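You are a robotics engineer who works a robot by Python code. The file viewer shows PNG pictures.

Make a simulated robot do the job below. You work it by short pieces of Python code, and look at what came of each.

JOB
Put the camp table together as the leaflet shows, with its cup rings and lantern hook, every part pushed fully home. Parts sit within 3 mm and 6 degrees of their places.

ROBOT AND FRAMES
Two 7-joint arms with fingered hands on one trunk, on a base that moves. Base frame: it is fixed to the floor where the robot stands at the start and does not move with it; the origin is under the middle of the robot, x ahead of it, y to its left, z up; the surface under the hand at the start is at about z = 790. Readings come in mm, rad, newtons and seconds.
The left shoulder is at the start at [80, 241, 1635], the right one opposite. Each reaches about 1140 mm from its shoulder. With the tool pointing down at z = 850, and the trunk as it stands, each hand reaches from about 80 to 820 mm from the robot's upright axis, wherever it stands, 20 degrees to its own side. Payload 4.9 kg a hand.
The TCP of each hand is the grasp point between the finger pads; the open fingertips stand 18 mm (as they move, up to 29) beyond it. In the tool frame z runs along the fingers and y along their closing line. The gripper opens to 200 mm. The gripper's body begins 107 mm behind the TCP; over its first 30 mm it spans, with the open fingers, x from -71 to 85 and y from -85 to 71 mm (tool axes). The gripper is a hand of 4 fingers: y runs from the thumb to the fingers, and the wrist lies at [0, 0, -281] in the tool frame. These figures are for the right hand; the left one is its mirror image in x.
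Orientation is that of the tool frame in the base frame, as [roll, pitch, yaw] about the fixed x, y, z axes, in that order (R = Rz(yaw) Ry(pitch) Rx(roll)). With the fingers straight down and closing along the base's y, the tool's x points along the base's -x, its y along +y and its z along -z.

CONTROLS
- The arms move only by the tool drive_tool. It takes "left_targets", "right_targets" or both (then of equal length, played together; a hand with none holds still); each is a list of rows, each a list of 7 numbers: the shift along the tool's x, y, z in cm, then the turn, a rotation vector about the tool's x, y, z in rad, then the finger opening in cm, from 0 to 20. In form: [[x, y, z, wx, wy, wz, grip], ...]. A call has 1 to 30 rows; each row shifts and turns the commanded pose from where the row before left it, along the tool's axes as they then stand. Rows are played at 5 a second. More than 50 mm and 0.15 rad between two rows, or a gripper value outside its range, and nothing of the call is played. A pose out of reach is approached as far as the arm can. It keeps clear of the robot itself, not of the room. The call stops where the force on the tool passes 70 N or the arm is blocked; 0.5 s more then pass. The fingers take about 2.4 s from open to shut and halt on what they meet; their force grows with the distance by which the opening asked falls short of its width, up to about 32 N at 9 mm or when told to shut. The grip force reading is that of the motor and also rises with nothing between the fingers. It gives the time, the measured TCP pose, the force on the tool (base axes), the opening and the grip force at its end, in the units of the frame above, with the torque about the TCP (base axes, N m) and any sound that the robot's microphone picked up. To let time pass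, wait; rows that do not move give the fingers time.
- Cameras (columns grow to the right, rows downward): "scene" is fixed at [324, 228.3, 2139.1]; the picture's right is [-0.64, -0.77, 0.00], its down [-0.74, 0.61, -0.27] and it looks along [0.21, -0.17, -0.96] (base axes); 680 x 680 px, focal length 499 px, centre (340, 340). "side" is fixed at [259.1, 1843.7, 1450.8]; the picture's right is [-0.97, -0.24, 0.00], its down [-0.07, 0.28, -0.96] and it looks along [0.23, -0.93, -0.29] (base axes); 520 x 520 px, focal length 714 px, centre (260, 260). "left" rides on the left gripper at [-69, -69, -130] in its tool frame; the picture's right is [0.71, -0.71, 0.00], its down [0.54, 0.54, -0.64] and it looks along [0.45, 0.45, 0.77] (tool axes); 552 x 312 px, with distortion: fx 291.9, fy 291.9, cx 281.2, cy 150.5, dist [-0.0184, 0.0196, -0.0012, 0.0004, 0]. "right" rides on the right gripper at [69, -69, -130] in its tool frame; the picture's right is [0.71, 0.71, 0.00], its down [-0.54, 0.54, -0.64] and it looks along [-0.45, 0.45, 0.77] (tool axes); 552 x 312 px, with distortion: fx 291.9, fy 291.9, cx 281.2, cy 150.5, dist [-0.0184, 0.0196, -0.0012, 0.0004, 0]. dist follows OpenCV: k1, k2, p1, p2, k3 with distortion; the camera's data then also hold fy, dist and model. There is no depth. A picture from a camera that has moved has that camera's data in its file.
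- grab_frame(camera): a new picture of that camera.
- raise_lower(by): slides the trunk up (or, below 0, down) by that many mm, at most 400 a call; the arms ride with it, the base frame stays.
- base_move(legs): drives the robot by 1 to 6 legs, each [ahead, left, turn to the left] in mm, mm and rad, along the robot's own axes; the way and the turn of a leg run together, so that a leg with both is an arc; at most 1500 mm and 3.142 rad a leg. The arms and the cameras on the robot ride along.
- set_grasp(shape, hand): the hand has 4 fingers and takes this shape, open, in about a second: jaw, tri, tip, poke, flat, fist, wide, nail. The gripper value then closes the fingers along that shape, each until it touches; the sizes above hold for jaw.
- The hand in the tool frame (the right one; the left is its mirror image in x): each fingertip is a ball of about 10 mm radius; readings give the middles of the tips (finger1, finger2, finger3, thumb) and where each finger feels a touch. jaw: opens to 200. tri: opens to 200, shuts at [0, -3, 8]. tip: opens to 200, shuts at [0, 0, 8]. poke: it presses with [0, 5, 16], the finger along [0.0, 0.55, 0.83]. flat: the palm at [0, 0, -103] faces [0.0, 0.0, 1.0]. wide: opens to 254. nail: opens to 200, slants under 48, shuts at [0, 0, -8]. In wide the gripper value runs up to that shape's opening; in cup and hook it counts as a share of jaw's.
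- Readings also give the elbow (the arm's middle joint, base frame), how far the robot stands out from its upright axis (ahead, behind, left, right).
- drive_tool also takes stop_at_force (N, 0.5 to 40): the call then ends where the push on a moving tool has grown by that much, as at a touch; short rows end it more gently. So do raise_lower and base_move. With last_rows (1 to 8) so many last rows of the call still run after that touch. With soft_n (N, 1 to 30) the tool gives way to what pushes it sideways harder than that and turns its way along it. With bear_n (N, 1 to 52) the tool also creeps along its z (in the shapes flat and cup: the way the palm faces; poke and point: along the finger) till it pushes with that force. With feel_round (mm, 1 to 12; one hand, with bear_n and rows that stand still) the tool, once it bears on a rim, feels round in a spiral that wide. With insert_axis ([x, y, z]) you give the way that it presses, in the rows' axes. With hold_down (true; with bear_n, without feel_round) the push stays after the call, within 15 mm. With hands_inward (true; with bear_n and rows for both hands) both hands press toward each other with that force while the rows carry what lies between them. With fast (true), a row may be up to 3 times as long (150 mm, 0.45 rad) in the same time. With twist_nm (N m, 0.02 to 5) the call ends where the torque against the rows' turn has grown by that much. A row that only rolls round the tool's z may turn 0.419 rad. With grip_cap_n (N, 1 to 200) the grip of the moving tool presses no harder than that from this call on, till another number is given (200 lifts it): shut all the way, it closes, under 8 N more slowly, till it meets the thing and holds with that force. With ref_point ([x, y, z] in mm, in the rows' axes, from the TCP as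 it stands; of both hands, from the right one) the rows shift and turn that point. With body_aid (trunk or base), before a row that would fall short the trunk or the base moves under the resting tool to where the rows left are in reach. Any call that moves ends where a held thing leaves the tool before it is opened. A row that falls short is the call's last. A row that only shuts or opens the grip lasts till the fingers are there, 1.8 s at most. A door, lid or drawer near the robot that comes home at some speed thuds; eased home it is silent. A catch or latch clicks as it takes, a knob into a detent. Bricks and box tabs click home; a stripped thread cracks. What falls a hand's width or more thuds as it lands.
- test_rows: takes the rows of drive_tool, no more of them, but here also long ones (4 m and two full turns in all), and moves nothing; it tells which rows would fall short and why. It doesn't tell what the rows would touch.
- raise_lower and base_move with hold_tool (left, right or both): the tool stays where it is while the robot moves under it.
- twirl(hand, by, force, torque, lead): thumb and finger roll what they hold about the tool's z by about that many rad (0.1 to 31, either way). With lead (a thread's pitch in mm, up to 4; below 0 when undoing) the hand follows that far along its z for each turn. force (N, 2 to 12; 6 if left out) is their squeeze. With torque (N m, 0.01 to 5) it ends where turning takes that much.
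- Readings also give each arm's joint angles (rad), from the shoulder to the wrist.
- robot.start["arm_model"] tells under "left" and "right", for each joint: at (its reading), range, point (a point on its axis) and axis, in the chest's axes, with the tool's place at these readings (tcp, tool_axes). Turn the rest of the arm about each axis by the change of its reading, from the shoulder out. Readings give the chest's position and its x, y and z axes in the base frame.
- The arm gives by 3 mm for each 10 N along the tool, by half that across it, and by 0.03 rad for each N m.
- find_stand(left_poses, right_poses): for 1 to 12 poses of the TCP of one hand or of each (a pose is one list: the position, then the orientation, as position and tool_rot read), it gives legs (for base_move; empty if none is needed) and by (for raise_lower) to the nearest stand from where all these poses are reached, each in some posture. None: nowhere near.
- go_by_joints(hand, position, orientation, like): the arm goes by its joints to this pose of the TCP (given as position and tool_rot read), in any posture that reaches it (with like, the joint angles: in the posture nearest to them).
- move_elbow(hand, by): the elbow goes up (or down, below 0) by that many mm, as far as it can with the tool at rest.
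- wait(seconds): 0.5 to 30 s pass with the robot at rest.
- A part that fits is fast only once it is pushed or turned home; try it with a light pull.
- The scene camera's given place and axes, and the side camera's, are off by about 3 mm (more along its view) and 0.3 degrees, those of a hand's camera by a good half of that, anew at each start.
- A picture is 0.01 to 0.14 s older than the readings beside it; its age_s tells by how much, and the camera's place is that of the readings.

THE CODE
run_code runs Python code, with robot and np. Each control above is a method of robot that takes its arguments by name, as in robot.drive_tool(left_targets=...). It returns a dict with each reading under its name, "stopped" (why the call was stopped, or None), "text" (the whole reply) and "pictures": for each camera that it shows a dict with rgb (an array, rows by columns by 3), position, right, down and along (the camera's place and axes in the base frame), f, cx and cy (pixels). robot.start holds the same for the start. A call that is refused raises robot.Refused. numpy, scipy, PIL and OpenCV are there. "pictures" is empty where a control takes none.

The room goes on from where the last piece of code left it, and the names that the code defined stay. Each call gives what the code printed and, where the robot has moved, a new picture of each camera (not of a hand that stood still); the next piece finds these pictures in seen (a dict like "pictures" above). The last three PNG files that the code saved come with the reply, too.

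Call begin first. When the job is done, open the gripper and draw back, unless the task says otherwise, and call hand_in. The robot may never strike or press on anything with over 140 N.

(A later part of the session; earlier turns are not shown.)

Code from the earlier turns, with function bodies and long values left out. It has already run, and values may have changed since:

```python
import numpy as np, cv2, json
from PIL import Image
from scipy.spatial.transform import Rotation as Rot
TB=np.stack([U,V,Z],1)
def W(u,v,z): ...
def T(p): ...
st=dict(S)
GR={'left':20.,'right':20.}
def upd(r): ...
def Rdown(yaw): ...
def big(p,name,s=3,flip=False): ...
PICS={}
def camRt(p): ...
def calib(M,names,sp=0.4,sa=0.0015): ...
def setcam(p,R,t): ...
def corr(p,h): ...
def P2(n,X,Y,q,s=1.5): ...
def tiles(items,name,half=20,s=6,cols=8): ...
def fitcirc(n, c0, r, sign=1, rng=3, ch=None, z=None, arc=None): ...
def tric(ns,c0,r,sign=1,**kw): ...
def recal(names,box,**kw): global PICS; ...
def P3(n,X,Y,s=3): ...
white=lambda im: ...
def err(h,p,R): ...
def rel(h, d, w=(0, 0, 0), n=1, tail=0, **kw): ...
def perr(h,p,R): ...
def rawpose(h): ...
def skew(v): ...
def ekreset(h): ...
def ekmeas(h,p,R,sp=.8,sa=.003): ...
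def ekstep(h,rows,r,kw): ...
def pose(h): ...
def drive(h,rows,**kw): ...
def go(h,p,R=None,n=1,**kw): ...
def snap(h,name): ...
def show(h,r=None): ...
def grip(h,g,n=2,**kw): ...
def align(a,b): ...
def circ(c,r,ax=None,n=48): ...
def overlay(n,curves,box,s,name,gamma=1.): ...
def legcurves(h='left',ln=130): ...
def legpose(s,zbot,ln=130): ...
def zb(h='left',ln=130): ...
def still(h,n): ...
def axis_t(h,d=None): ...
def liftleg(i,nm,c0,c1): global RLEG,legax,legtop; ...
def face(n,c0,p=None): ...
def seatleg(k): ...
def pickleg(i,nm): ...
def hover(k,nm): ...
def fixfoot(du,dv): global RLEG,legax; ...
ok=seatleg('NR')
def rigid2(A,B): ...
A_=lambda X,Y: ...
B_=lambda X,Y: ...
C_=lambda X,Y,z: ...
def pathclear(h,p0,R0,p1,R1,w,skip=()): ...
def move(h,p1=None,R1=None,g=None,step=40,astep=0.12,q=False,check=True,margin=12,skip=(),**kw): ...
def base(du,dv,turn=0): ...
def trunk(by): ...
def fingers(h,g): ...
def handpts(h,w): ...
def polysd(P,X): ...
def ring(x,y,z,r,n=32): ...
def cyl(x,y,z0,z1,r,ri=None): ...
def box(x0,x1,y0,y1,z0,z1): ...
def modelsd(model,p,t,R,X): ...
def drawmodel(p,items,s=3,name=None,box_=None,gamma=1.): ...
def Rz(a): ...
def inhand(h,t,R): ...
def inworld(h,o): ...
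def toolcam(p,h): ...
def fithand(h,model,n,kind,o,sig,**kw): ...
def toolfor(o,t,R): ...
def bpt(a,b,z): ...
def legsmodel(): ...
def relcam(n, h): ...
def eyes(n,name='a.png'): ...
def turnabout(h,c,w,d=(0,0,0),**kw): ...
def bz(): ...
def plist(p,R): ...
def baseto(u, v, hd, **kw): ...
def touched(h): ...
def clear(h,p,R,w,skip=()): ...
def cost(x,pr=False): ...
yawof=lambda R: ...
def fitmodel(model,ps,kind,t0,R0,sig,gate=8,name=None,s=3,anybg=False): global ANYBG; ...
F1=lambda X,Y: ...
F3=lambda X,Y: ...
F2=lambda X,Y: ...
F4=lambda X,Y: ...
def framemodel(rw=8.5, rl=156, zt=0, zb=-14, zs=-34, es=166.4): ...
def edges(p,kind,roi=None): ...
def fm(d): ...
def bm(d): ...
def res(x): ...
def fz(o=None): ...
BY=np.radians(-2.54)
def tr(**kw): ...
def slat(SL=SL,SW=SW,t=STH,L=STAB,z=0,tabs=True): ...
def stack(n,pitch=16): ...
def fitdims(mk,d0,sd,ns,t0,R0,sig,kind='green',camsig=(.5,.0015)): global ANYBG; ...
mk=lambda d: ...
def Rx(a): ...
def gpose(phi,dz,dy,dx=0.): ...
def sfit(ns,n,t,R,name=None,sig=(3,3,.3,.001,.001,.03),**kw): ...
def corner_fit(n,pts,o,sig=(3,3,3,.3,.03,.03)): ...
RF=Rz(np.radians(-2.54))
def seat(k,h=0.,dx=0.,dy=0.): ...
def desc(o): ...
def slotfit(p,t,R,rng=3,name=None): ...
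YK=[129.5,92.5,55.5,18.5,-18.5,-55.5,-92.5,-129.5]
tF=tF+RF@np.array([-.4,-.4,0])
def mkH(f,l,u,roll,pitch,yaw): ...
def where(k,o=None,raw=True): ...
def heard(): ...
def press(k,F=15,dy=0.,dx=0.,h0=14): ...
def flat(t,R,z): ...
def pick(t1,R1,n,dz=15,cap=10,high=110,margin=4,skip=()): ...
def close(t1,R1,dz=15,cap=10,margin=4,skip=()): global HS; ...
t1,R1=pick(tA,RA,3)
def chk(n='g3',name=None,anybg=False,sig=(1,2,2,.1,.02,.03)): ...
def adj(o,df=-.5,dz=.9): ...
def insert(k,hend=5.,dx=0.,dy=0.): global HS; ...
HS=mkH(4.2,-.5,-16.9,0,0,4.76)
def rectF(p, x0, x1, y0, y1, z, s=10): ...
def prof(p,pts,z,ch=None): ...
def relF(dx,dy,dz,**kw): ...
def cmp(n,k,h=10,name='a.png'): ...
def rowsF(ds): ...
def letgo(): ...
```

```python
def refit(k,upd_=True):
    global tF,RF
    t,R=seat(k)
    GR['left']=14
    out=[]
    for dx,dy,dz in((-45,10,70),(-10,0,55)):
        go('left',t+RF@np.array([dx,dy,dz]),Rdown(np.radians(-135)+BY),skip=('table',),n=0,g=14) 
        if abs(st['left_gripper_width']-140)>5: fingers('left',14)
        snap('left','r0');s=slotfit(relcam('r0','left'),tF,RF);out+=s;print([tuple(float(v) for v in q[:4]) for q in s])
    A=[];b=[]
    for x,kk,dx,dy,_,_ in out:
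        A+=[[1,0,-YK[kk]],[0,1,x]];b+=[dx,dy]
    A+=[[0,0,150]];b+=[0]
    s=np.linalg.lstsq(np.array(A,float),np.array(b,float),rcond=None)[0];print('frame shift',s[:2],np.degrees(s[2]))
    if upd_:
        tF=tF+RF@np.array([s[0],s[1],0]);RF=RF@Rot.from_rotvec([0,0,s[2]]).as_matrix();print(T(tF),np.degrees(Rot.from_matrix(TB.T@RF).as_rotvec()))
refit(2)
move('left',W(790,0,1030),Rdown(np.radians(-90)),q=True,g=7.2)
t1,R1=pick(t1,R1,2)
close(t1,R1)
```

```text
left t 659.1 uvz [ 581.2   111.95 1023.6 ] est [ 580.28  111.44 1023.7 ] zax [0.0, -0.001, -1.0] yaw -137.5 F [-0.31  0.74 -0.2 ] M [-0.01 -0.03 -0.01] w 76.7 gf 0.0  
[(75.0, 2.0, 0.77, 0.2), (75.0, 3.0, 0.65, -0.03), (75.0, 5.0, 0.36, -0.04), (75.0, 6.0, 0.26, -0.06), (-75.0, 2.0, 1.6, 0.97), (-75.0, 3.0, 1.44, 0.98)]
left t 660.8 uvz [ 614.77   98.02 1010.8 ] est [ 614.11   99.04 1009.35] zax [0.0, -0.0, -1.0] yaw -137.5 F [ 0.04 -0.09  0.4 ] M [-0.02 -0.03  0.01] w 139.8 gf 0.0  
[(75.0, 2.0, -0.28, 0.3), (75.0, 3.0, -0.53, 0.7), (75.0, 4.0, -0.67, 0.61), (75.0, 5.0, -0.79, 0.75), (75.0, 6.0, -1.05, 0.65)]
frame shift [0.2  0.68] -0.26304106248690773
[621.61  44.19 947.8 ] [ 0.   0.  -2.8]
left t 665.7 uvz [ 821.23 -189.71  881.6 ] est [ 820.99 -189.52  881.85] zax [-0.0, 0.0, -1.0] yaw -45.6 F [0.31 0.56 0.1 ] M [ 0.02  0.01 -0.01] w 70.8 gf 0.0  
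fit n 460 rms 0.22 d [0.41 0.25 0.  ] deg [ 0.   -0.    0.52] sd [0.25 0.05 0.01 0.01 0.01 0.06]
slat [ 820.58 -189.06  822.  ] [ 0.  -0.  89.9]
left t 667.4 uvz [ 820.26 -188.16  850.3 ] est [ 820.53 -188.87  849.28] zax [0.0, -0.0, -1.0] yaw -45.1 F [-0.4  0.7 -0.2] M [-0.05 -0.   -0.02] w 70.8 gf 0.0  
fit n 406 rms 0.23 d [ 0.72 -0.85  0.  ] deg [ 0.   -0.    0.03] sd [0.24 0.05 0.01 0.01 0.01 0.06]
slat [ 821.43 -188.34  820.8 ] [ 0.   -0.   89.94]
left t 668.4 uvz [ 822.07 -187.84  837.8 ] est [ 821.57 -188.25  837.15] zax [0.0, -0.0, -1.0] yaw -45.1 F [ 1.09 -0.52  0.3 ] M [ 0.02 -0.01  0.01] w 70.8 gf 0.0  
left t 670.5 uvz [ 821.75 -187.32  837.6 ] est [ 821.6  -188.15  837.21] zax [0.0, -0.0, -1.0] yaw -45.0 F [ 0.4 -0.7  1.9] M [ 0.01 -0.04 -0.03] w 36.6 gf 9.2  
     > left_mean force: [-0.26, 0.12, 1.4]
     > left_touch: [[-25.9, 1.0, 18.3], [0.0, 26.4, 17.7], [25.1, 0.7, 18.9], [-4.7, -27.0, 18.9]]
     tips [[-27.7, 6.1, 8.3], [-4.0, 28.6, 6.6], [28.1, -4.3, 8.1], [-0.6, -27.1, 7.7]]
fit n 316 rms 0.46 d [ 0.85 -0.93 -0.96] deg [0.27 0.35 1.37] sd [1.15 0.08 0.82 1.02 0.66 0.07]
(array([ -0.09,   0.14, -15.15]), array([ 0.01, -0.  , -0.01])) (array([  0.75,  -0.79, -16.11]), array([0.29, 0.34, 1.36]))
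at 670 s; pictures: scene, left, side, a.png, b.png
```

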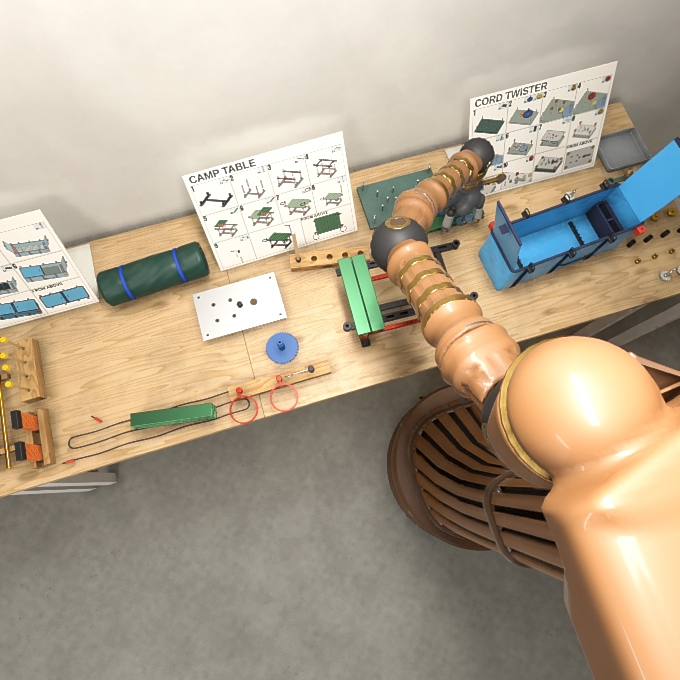

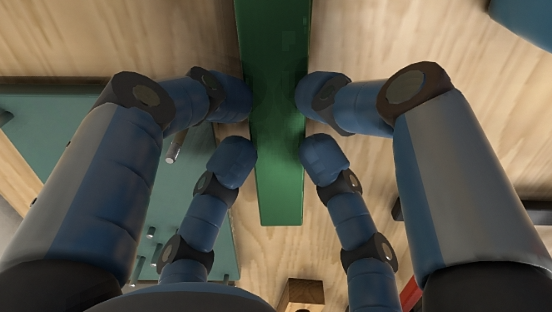

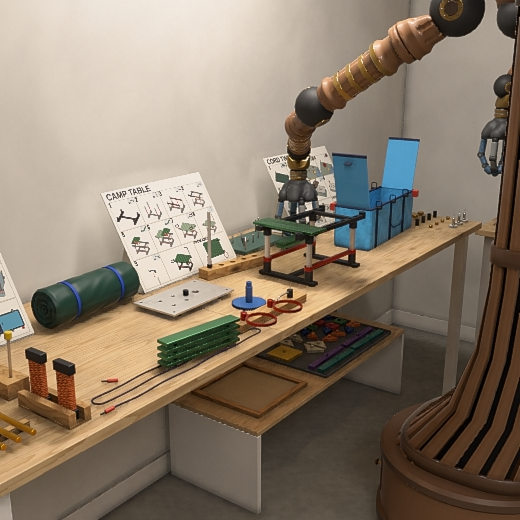

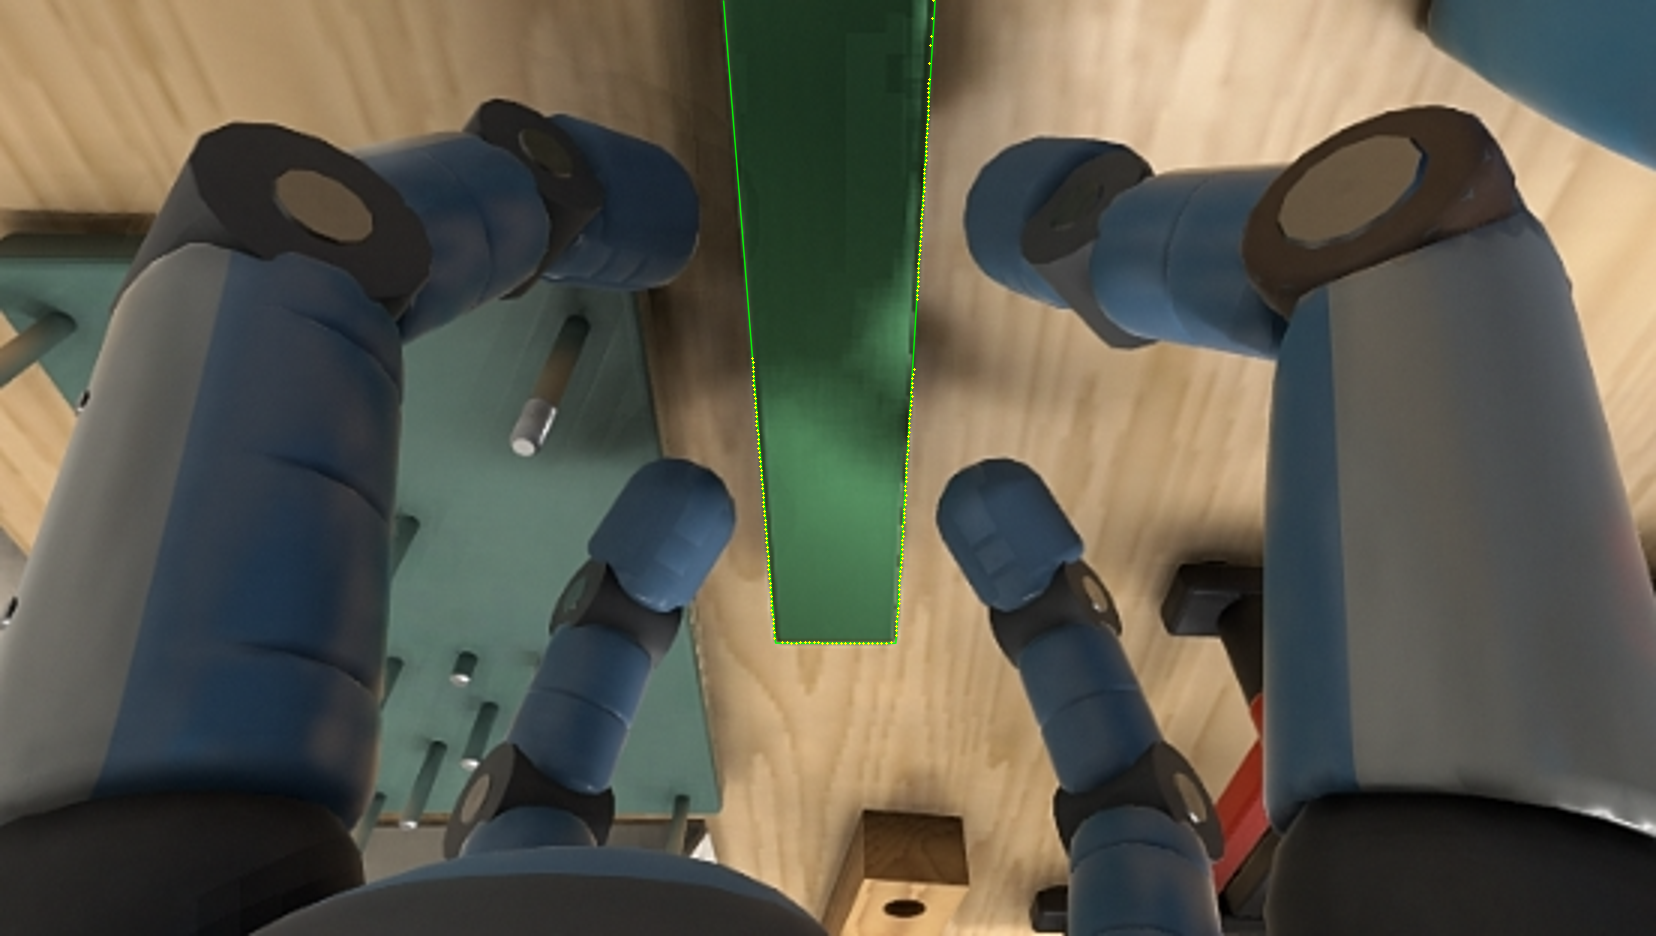

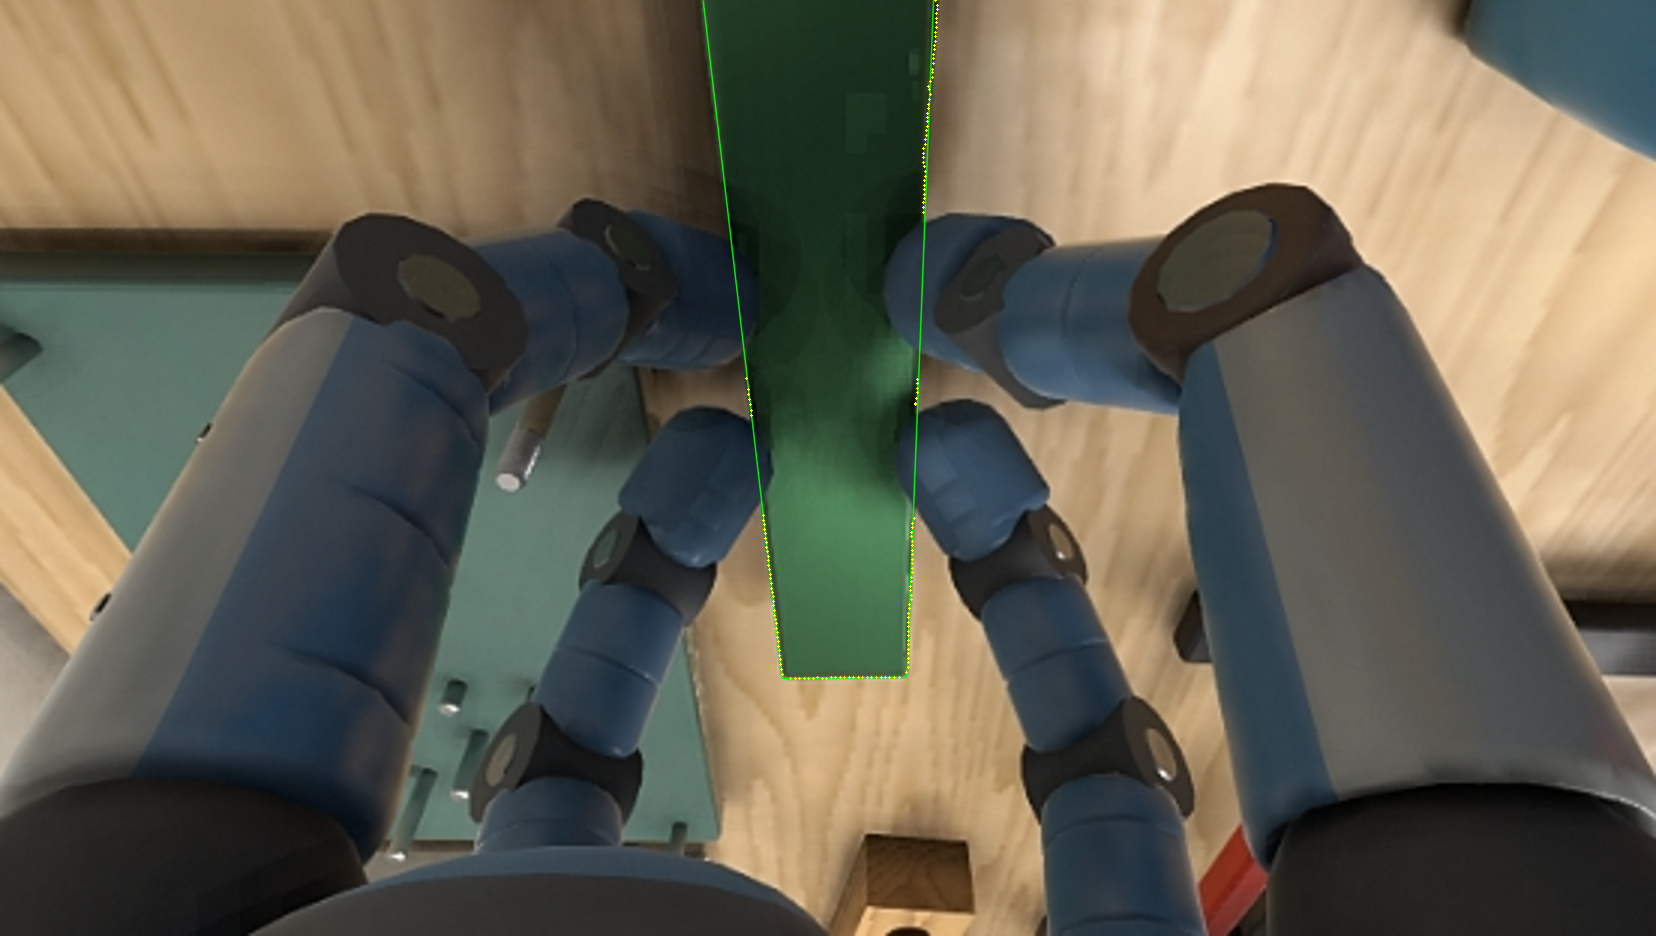

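```python
import re
def tz():
    s=touched('left');
    if not s: return []
    return [float(m[2]) for m in re.findall(r'\[(-?[\d.]+), (-?[\d.]+), (-?[\d.]+)\]',s[0])]
def ok4():
    z=tz();assert len(z)==4 and max(z)-min(z)<4.5 and min(z)>14,z
def carryA(k):
    global HS
    rel('left',(0,0,4),n=2);upd(robot.wait(seconds=1));ok4()
    p,R=pose('left')
    move('left',W(*T(p)[:2],1010),q=True,margin=4,step=25);ok4()
    move('left',W(775,-60,1010),q=True,step=25)
    HS=chk('g4','b.png',sig=(2,2,1,.03,.01,.03))
    move('left',W(720,60,1010),Rdown(np.radians(-90)),q=True,step=25,astep=.1);ok4()
    p,R=toolfor(HS,*seat(k,30))
    move('left',p,R,q=True,step=25,astep=.1,skip=('table',));ok4()
def hh(k): return where(k,adj(HS))[0][2]
def insert(k,dx=0.,dy=0.):
    global HS
    p,R=toolfor(adj(HS),*seat(k,15,dx,dy));go('left',p,R,check=False,n=0)
    HS=chk('h1',anybg=True,sig=(.3,1,.2,.005,.002,.02));ok4()
    p,R=toolfor(adj(HS),*seat(k,11.5,dx,dy));go('left',p,R,check=False,n=0)
    snap('left','h2');pc=relcam('h2','left');print('slots',[tuple(float(v) for v in s) for s in slotfit(pc,tF,RF)]);cmp('h2',k,11.5)
def feel(k,path=None,F=2.5):
    path=path or [(0,0),(0,0),(-.8,0),(.8,0),(.8,.7),(-.8,.7),(-.8,-.7),(.8,-.7),(1.6,-.7),(1.6,.7),(1.6,1.4),(-1.6,1.4),(-1.6,-1.4),(1.6,-1.4)]
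    c=np.zeros(2)
    for q in path:
        d=np.array(q)-c;n=max(3,int(np.ceil(np.linalg.norm(d)/.35)));c=np.array(q,float)
        drive('left',rowsF([(*(d/n),0)]*n),bear_n=F);w=where(k,adj(HS));print(q,w[0],T(st['left_ft_force']),T(st['left_torque']),heard())
        if w[0][2]<7.8: break
    else: return False
    for i in range(3):
        if hh(k)<5.5: break
        drive('left',still('left',3),bear_n=F);print(where(k,adj(HS))[0],T(st['left_ft_force']),T(st['left_torque']),heard())
    return hh(k)<6.5
carryA(2);insert(2)
print(feel(2));snap('left','h5');big(PICS['h5'],'c.png')
```

```text
fit n 441 rms 0.19 d [ 0.32 -0.05 -0.77] deg [-0.26 -0.43  0.74] sd [1.03 0.05 0.31 0.9  0.31 0.05]
(array([  1.07,  -0.83, -16.89]), array([ 0.03, -0.1 ,  2.1 ])) ['left_touch: [[-25.9, 0.7, 19.0], [1.0, 25.8, 18.2], [24.6, 0.2, 18.6], [-5.6, -28.2, 18.4]]'] [[-27.7, 6.1, 8.3], [-4.0, 28.6, 6.6], [26.9, -5.7, 7.5], [-0.6, -27.1, 7.7]] 36.3 9.7
left t 680.9 uvz [622.56 101.17 984.5 ] est [623.49 100.72 984.68] zax [-0.001, -0.0, -1.0] yaw -139.9 F [-0.46 -0.19 -0.3 ] M [-0.04  0.01  0.02] w 36.4 gf 9.8  
     > left_touch: [[-26.1, 1.1, 19.4], [0.8, 26.6, 18.2], [25.2, -0.1, 18.7], [-5.5, -26.8, 18.0]]
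fit n 273 rms 0.24 d [ 0.11 -0.02 -0.01] deg [-0.02 -0.09  0.53] sd [0.33 0.07 0.16 0.28 0.14 0.08]
(array([  1.17,  -0.85, -16.9 ]), array([ 0.  , -0.18,  2.63])) ['left_touch: [[-26.1, 1.1, 19.4], [0.8, 26.6, 18.2], [25.2, -0.1, 18.7], [-5.5, -26.8, 18.0]]'] [[-27.2, 6.5, 8.7], [-4.1, 28.7, 7.1], [26.9, -5.7, 7.5], [-0.6, -27.1, 7.7]] 36.4 9.8
left t 681.5 uvz [623.02 100.82 981.6 ] est [623.62 100.61 981.36] zax [-0.002, 0.001, -1.0] yaw -140.4 F [ 0.19 -0.46 -0.3 ] M [-0.02 -0.02  0.01] w 36.4 gf 9.9  
     > left_touch: [[-25.6, 1.1, 18.5], [0.9, 25.7, 17.9], [25.6, -0.4, 19.0], [-5.0, -27.8, 17.9]]
slots []
(0, 0) [-0.1 -0.5  9.7] [-0.32 -0.79 -1.1 ] [-0.02 -0.01  0.02] []
(0, 0) [0.4 0.2 8.4] [1.64 1.01 1.9 ] [ 0.07  0.08 -0.05] []
(-0.8, 0) [0.2 0.1 8.5] [2.56 0.1  1.9 ] [ 0.04  0.06 -0.04] []
(0.8, 0) [0.4 0.4 8.4] [0.68 0.18 1.4 ] [0.01 0.1  0.  ] []
(0.8, 0.7) [-1.1  0.1  6.9] [ 0.71 -0.14 -0.1 ] [-0.04 -0.02 -0.05] []
[-0.6  0.5  6.1] [-0.53 -0.55 -0.6 ] [ 0.01 -0.02 -0.04] []
[0.5 0.8 4.3] [0.65 0.27 3.8 ] [ 0.11 -0.03 -0.01] []
True
at 688 s; pictures: scene, left, side, b.png, a.png, c.png
```

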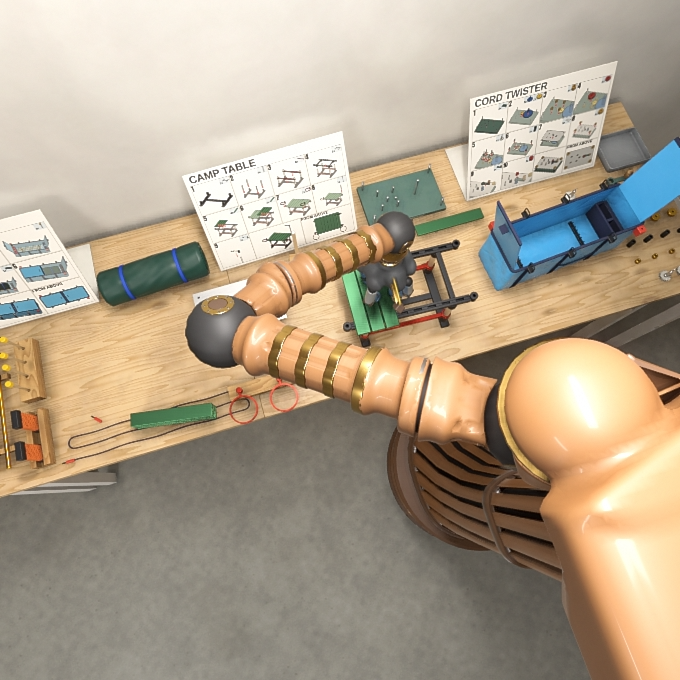

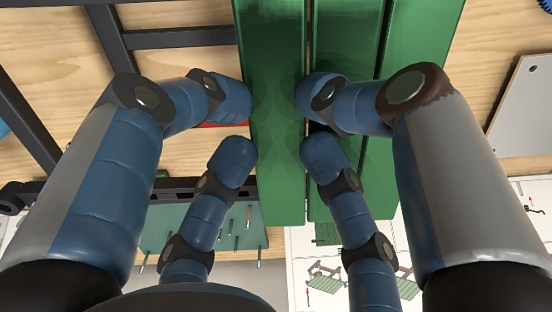

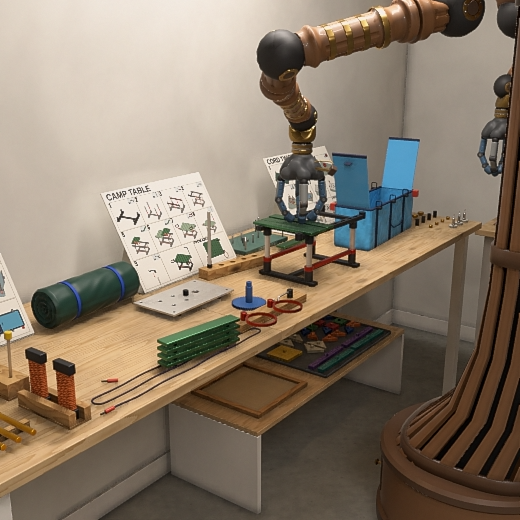

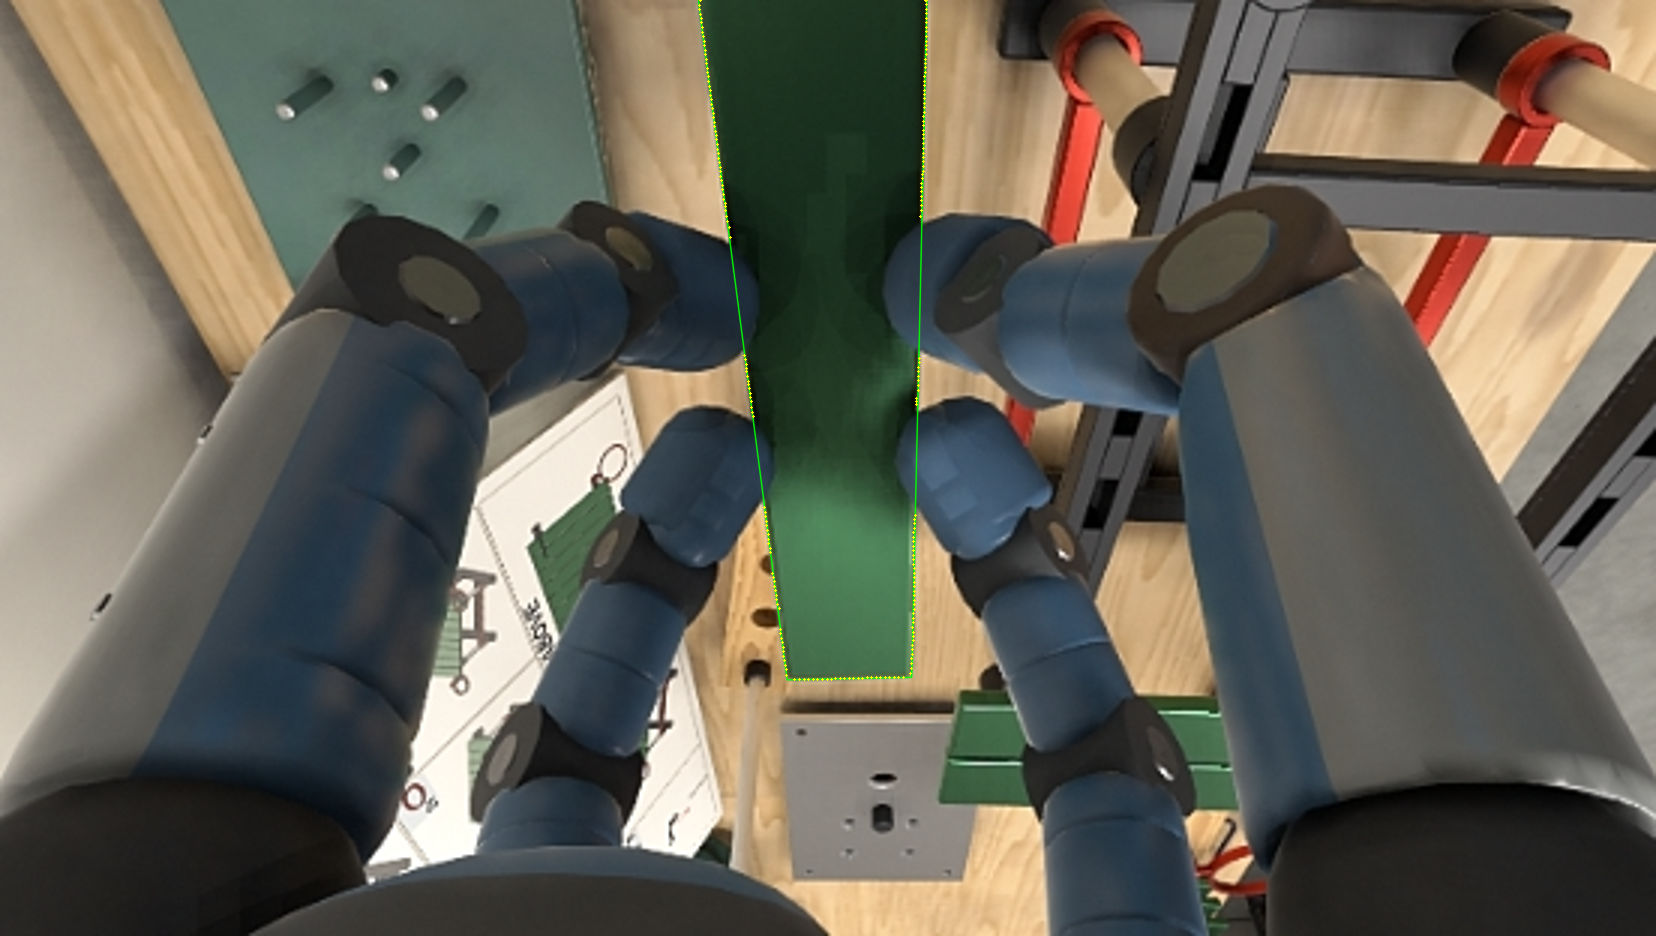

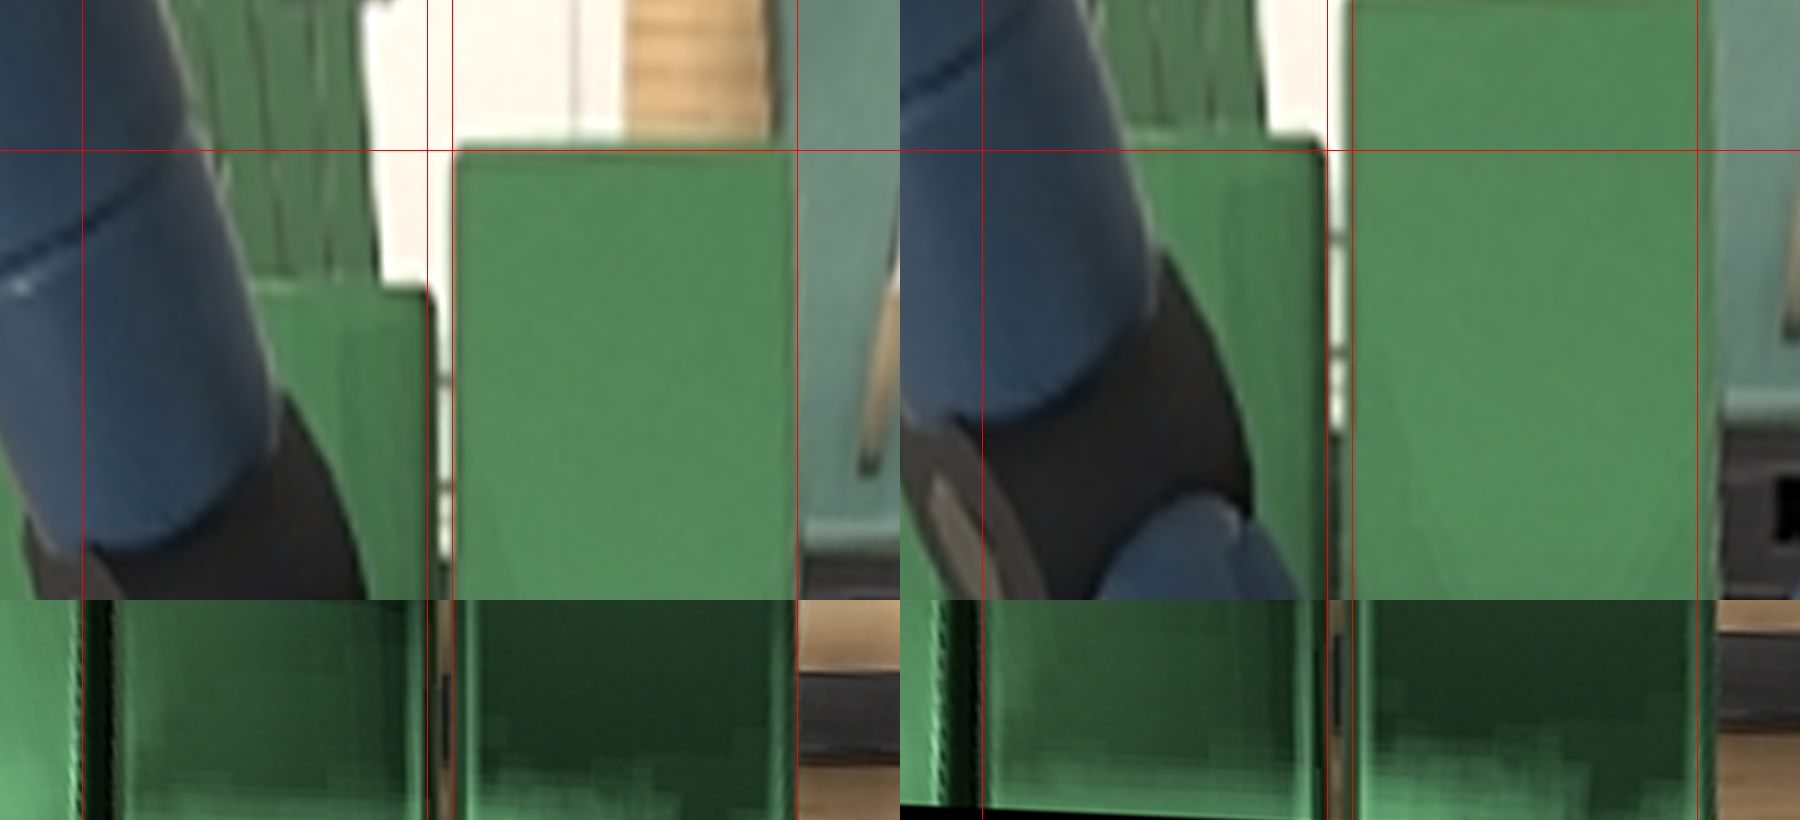

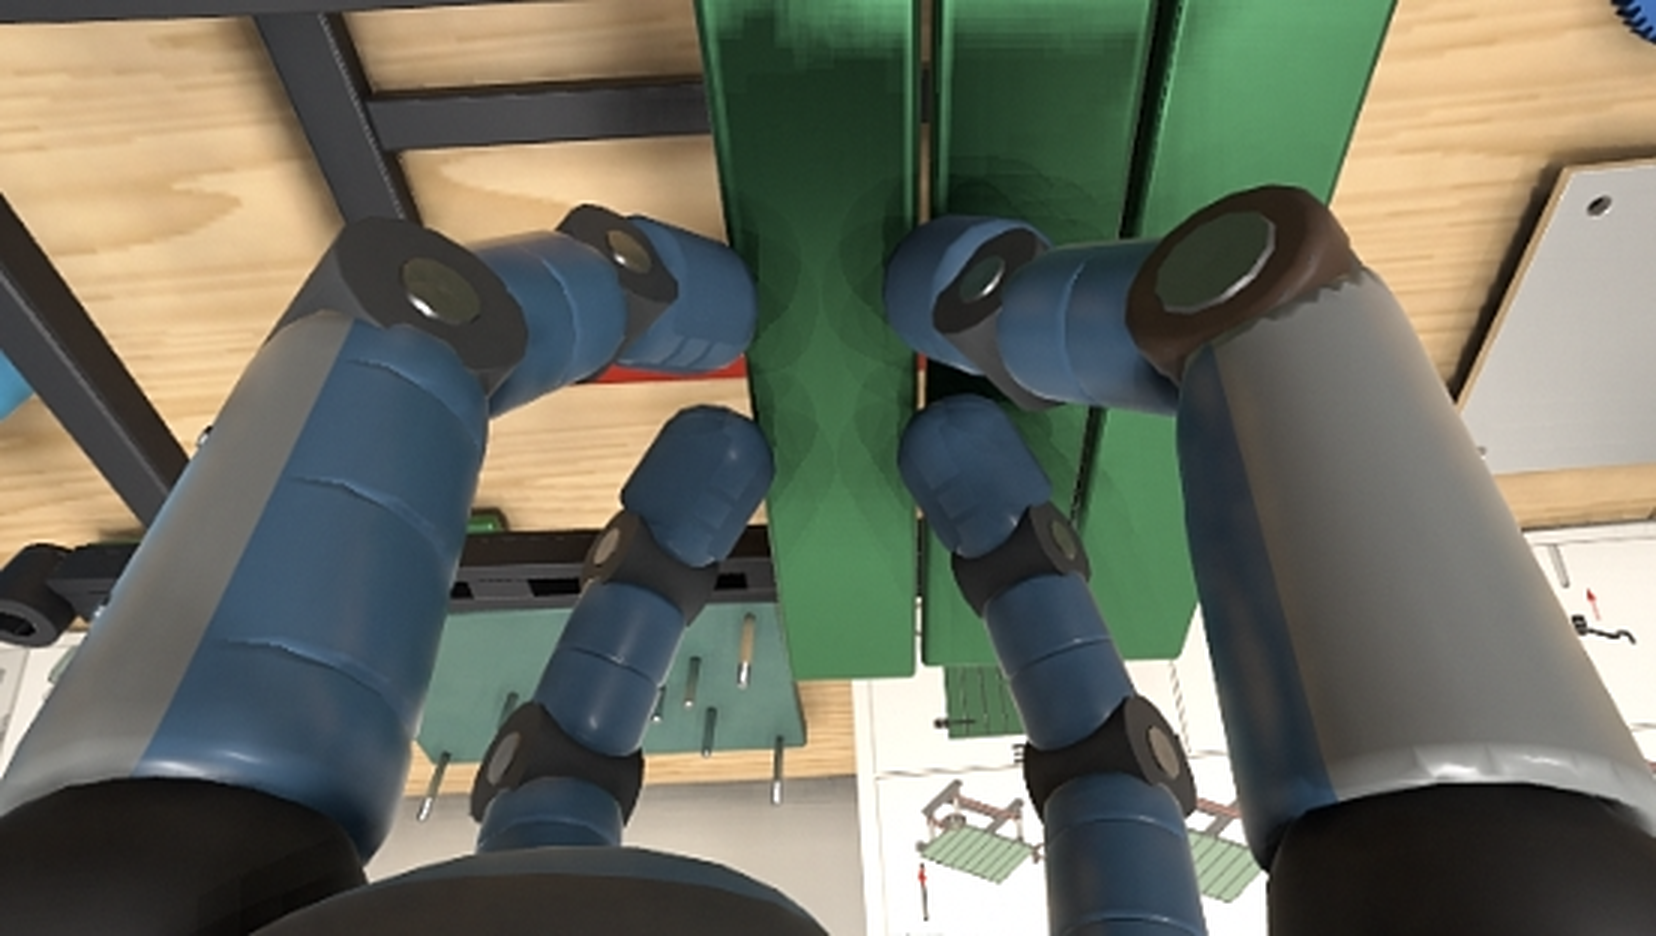

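```python
letgo()
h_=press(2)
rel('left',(0,0,30),n=2);ekreset('left')
refit(3)
move('left',W(790,0,1030),Rdown(np.radians(-90)),q=True,g=6.2)
def pick(t1,R1,n,dz=15,high=110,margin=4,skip=(),g=6.2):
    z=790+16*n;t1,R1=flat(t1,R1,z);G=gpose(0,dz,0)
    p,R=toolfor(G,t1,R1)
    move('left',p+W(0,0,high),R,q=True,g=g,margin=margin,skip=skip)
    if abs(st['left_gripper_width']-g*10)>3: fingers('left',g)
    go('left',p+W(0,0,55),R,margin=margin,skip=skip,n=0);snap('left','g0')
    t1,R1=flat(*sfit([relcam('g0','left')],1,t1-[0,0,1.2],R1,sig=(4,3,.01,.0002,.0002,.03)),z)
    p,R=toolfor(G,t1,R1)
    go('left',p+W(0,0,22),R,margin=margin,skip=skip);snap('left','g1')
    t1,R1=flat(*sfit([relcam('g1','left')],1,t1-[0,0,1.2],R1,'a.png',sig=(3,3,.01,.0002,.0002,.03)),z)
    return t1,R1
t1,R1=pick(t1,R1,1,high=140)
```

```text
[] [] 57.3
left t 694.6 uvz [625.66 100.73 987.5 ] est [624.79 100.   987.69] zax [-0.001, 0.002, -1.0] yaw -137.5 F [-0.17  0.15  0.7 ] M [ 0.01 -0.03 -0.02] w 4.7 gf 0.0  
press 2 touch 1.1 end 0.7 ['heard: snap'] [] [ 1.9 -0.4 13.9] [[-12.3, -0.2, 8.0], [-0.4, 12.1, 8.5], [13.0, -0.2, 7.0], [-0.9, -13.1, 8.7]]
left t 699.9 uvz [ 579.35   74.11 1024.5 ] est [ 578.71   74.45 1024.12] zax [0.0, 0.002, -1.0] yaw -137.6 F [-0.79 -0.44 -0.5 ] M [ 0.02 -0.04  0.02] w 51.9 gf 0.1  
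[(75.0, 3.0, -0.37, 0.46), (75.0, 4.0, -0.21, 0.63), (75.0, 6.0, -0.19, 0.26), (75.0, 7.0, -0.13, 0.39), (-75.0, 3.0, 0.41, 0.49), (-75.0, 4.0, 0.45, 0.3)]
left t 701.5 uvz [ 613.4    63.96 1007.8 ] est [ 612.75   63.36 1008.53] zax [-0.001, -0.001, -1.0] yaw -137.6 F [-0.45  0.57 -0.4 ] M [-0.02  0.    0.01] w 139.2 gf 0.1  
[(75.0, 3.0, 0.68, -0.06), (75.0, 4.0, 0.66, -0.22), (75.0, 5.0, 0.6, -0.16), (75.0, 6.0, 0.39, -0.08), (75.0, 7.0, 0.39, 0.12)]
frame shift [0.29 0.24] -0.05784278256028759
[621.91  44.41 947.8 ] [ 0.    0.   -2.86]
left t 707.0 uvz [ 823.45 -188.02  875.3 ] est [ 822.13 -188.2   875.75] zax [0.001, 0.0, -1.0] yaw -45.1 F [ 0.6 -0.4 -0.7] M [-0.02  0.01  0.03] w 61.3 gf 0.1  
fit n 378 rms 0.26 d [-0.3   0.59  0.  ] deg [-0.   -0.    0.01] sd [0.25 0.06 0.01 0.01 0.01 0.07]
slat [ 820.84 -188.64  804.8 ] [-0.   -0.   89.94]
left t 708.4 uvz [ 820.6  -188.45  843.8 ] est [ 820.78 -188.59  843.17] zax [0.0, 0.0, -1.0] yaw -45.1 F [ 0.09 -0.72 -0.8 ] M [ 0.01 -0.02 -0.05] w 61.3 gf 0.1  
fit n 361 rms 0.20 d [ 0.17 -0.4   0.  ] deg [-0.   -0.    0.12] sd [0.24 0.05 0.01 0.01 0.01 0.06]
slat [ 821.24 -188.47  804.8 ] [-0.   -0.   90.06]
at 708 s; pictures: scene, left, side, a.png
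```

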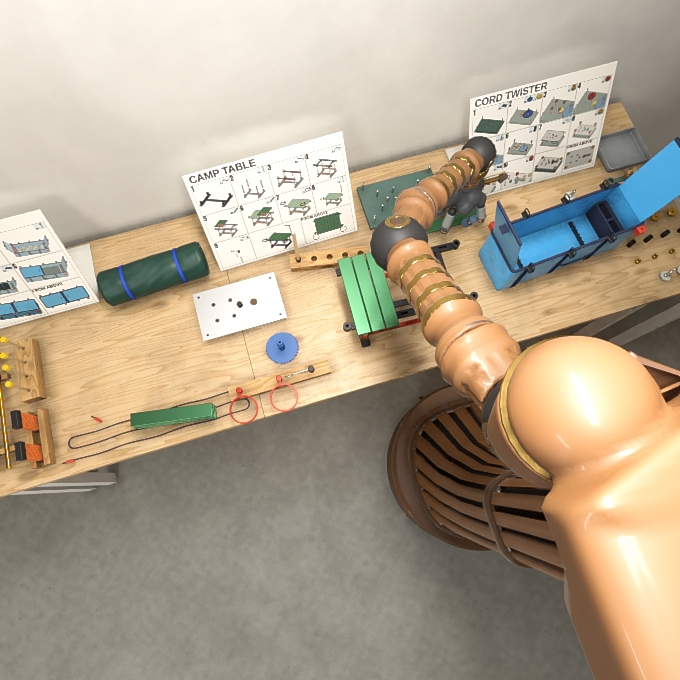

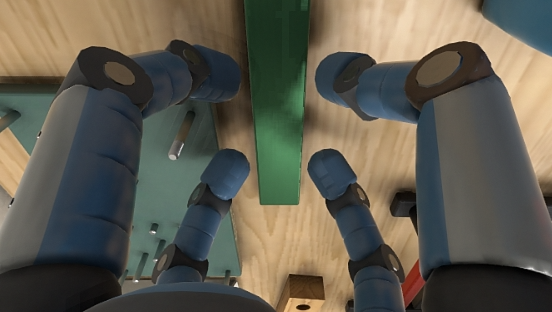

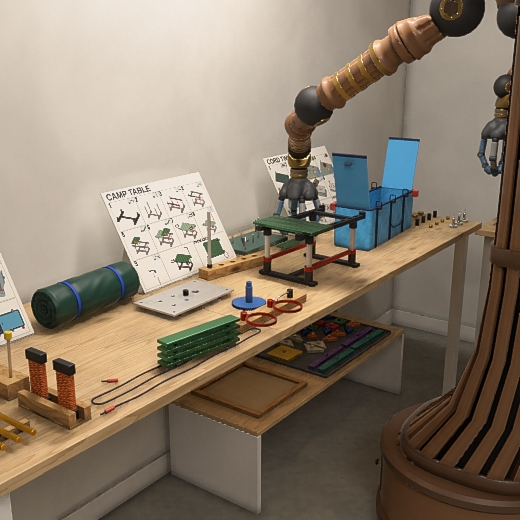

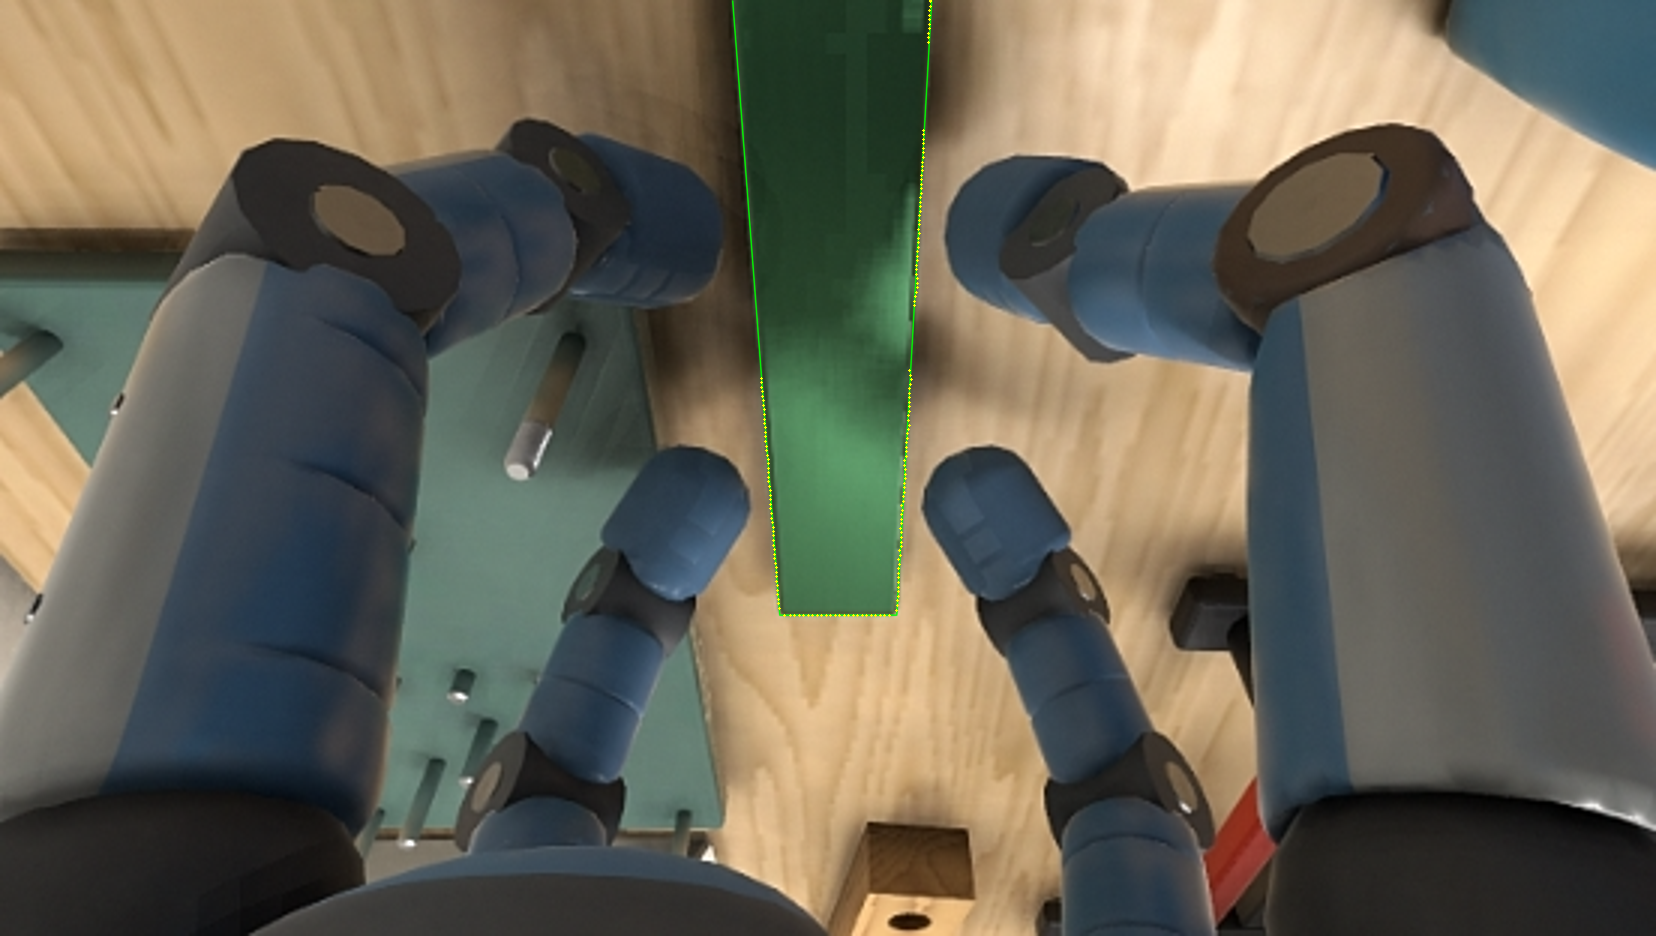

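```python
close(t1,R1);ok4()
carryA(3);insert(3)
ok=feel(3);print(ok);snap('left','h5');big(PICS['h5'],'c.png',2)
import os;os.remove('b.png')
```

```text
left t 709.7 uvz [ 820.76 -188.06  821.3 ] est [ 821.12 -188.41  821.06] zax [-0.001, -0.0, -1.0] yaw -44.9 F [ 0.34 -0.29  0.4 ] M [ 0.06 -0.01 -0.05] w 61.3 gf 0.0  
left t 711.4 uvz [ 820.51 -188.49  821.2 ] est [ 821.03 -188.44  821.09] zax [-0.001, -0.001, -1.0] yaw -44.9 F [-0.58 -0.68  1.5 ] M [-0.06 -0.04 -0.09] w 37.9 gf 10.1  
     > left_mean force: [0.08, -0.48, 1.71]
     > left_touch: [[-27.9, -1.4, 19.4], [1.8, 26.9, 19.1], [25.5, 3.7, 18.5], [-4.9, -27.9, 18.0]]
     tips [[-30.2, 3.6, 9.2], [-2.9, 30.0, 8.6], [28.8, -3.1, 8.1], [-0.2, -26.6, 8.0]]
fit n 233 rms 0.13 d [ 2.26 -1.08 -1.69] deg [ 0.93 -0.5   1.1 ] sd [1.36 0.12 1.38 1.02 1.04 0.1 ]
(array([ -0.06,  -0.13, -15.06]), array([-0.03, -0.02, -0.01])) (array([  2.2 ,  -1.21, -16.75]), array([ 0.9 , -0.52,  1.09]))
Traceback (most recent call last):
  File "code128", line 2, in <module>
    carryA(3);insert(3)
    ~~~~~~^^^
  File "code126", line 10, in carryA
    rel('left',(0,0,4),n=2);upd(robot.wait(seconds=1));ok4()
                                                       ~~~^^
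  File "code126", line 7, in ok4
    z=tz();assert len(z)==4 and max(z)-min(z)<4.5 and min(z)>14,z
                  ^^^^^^^^^^^^^^^^^^^^^^^^^^^^^^^^^^^^^^^^^^^^^
AssertionError: []
at 713 s; pictures: scene, left, side, b.png
```

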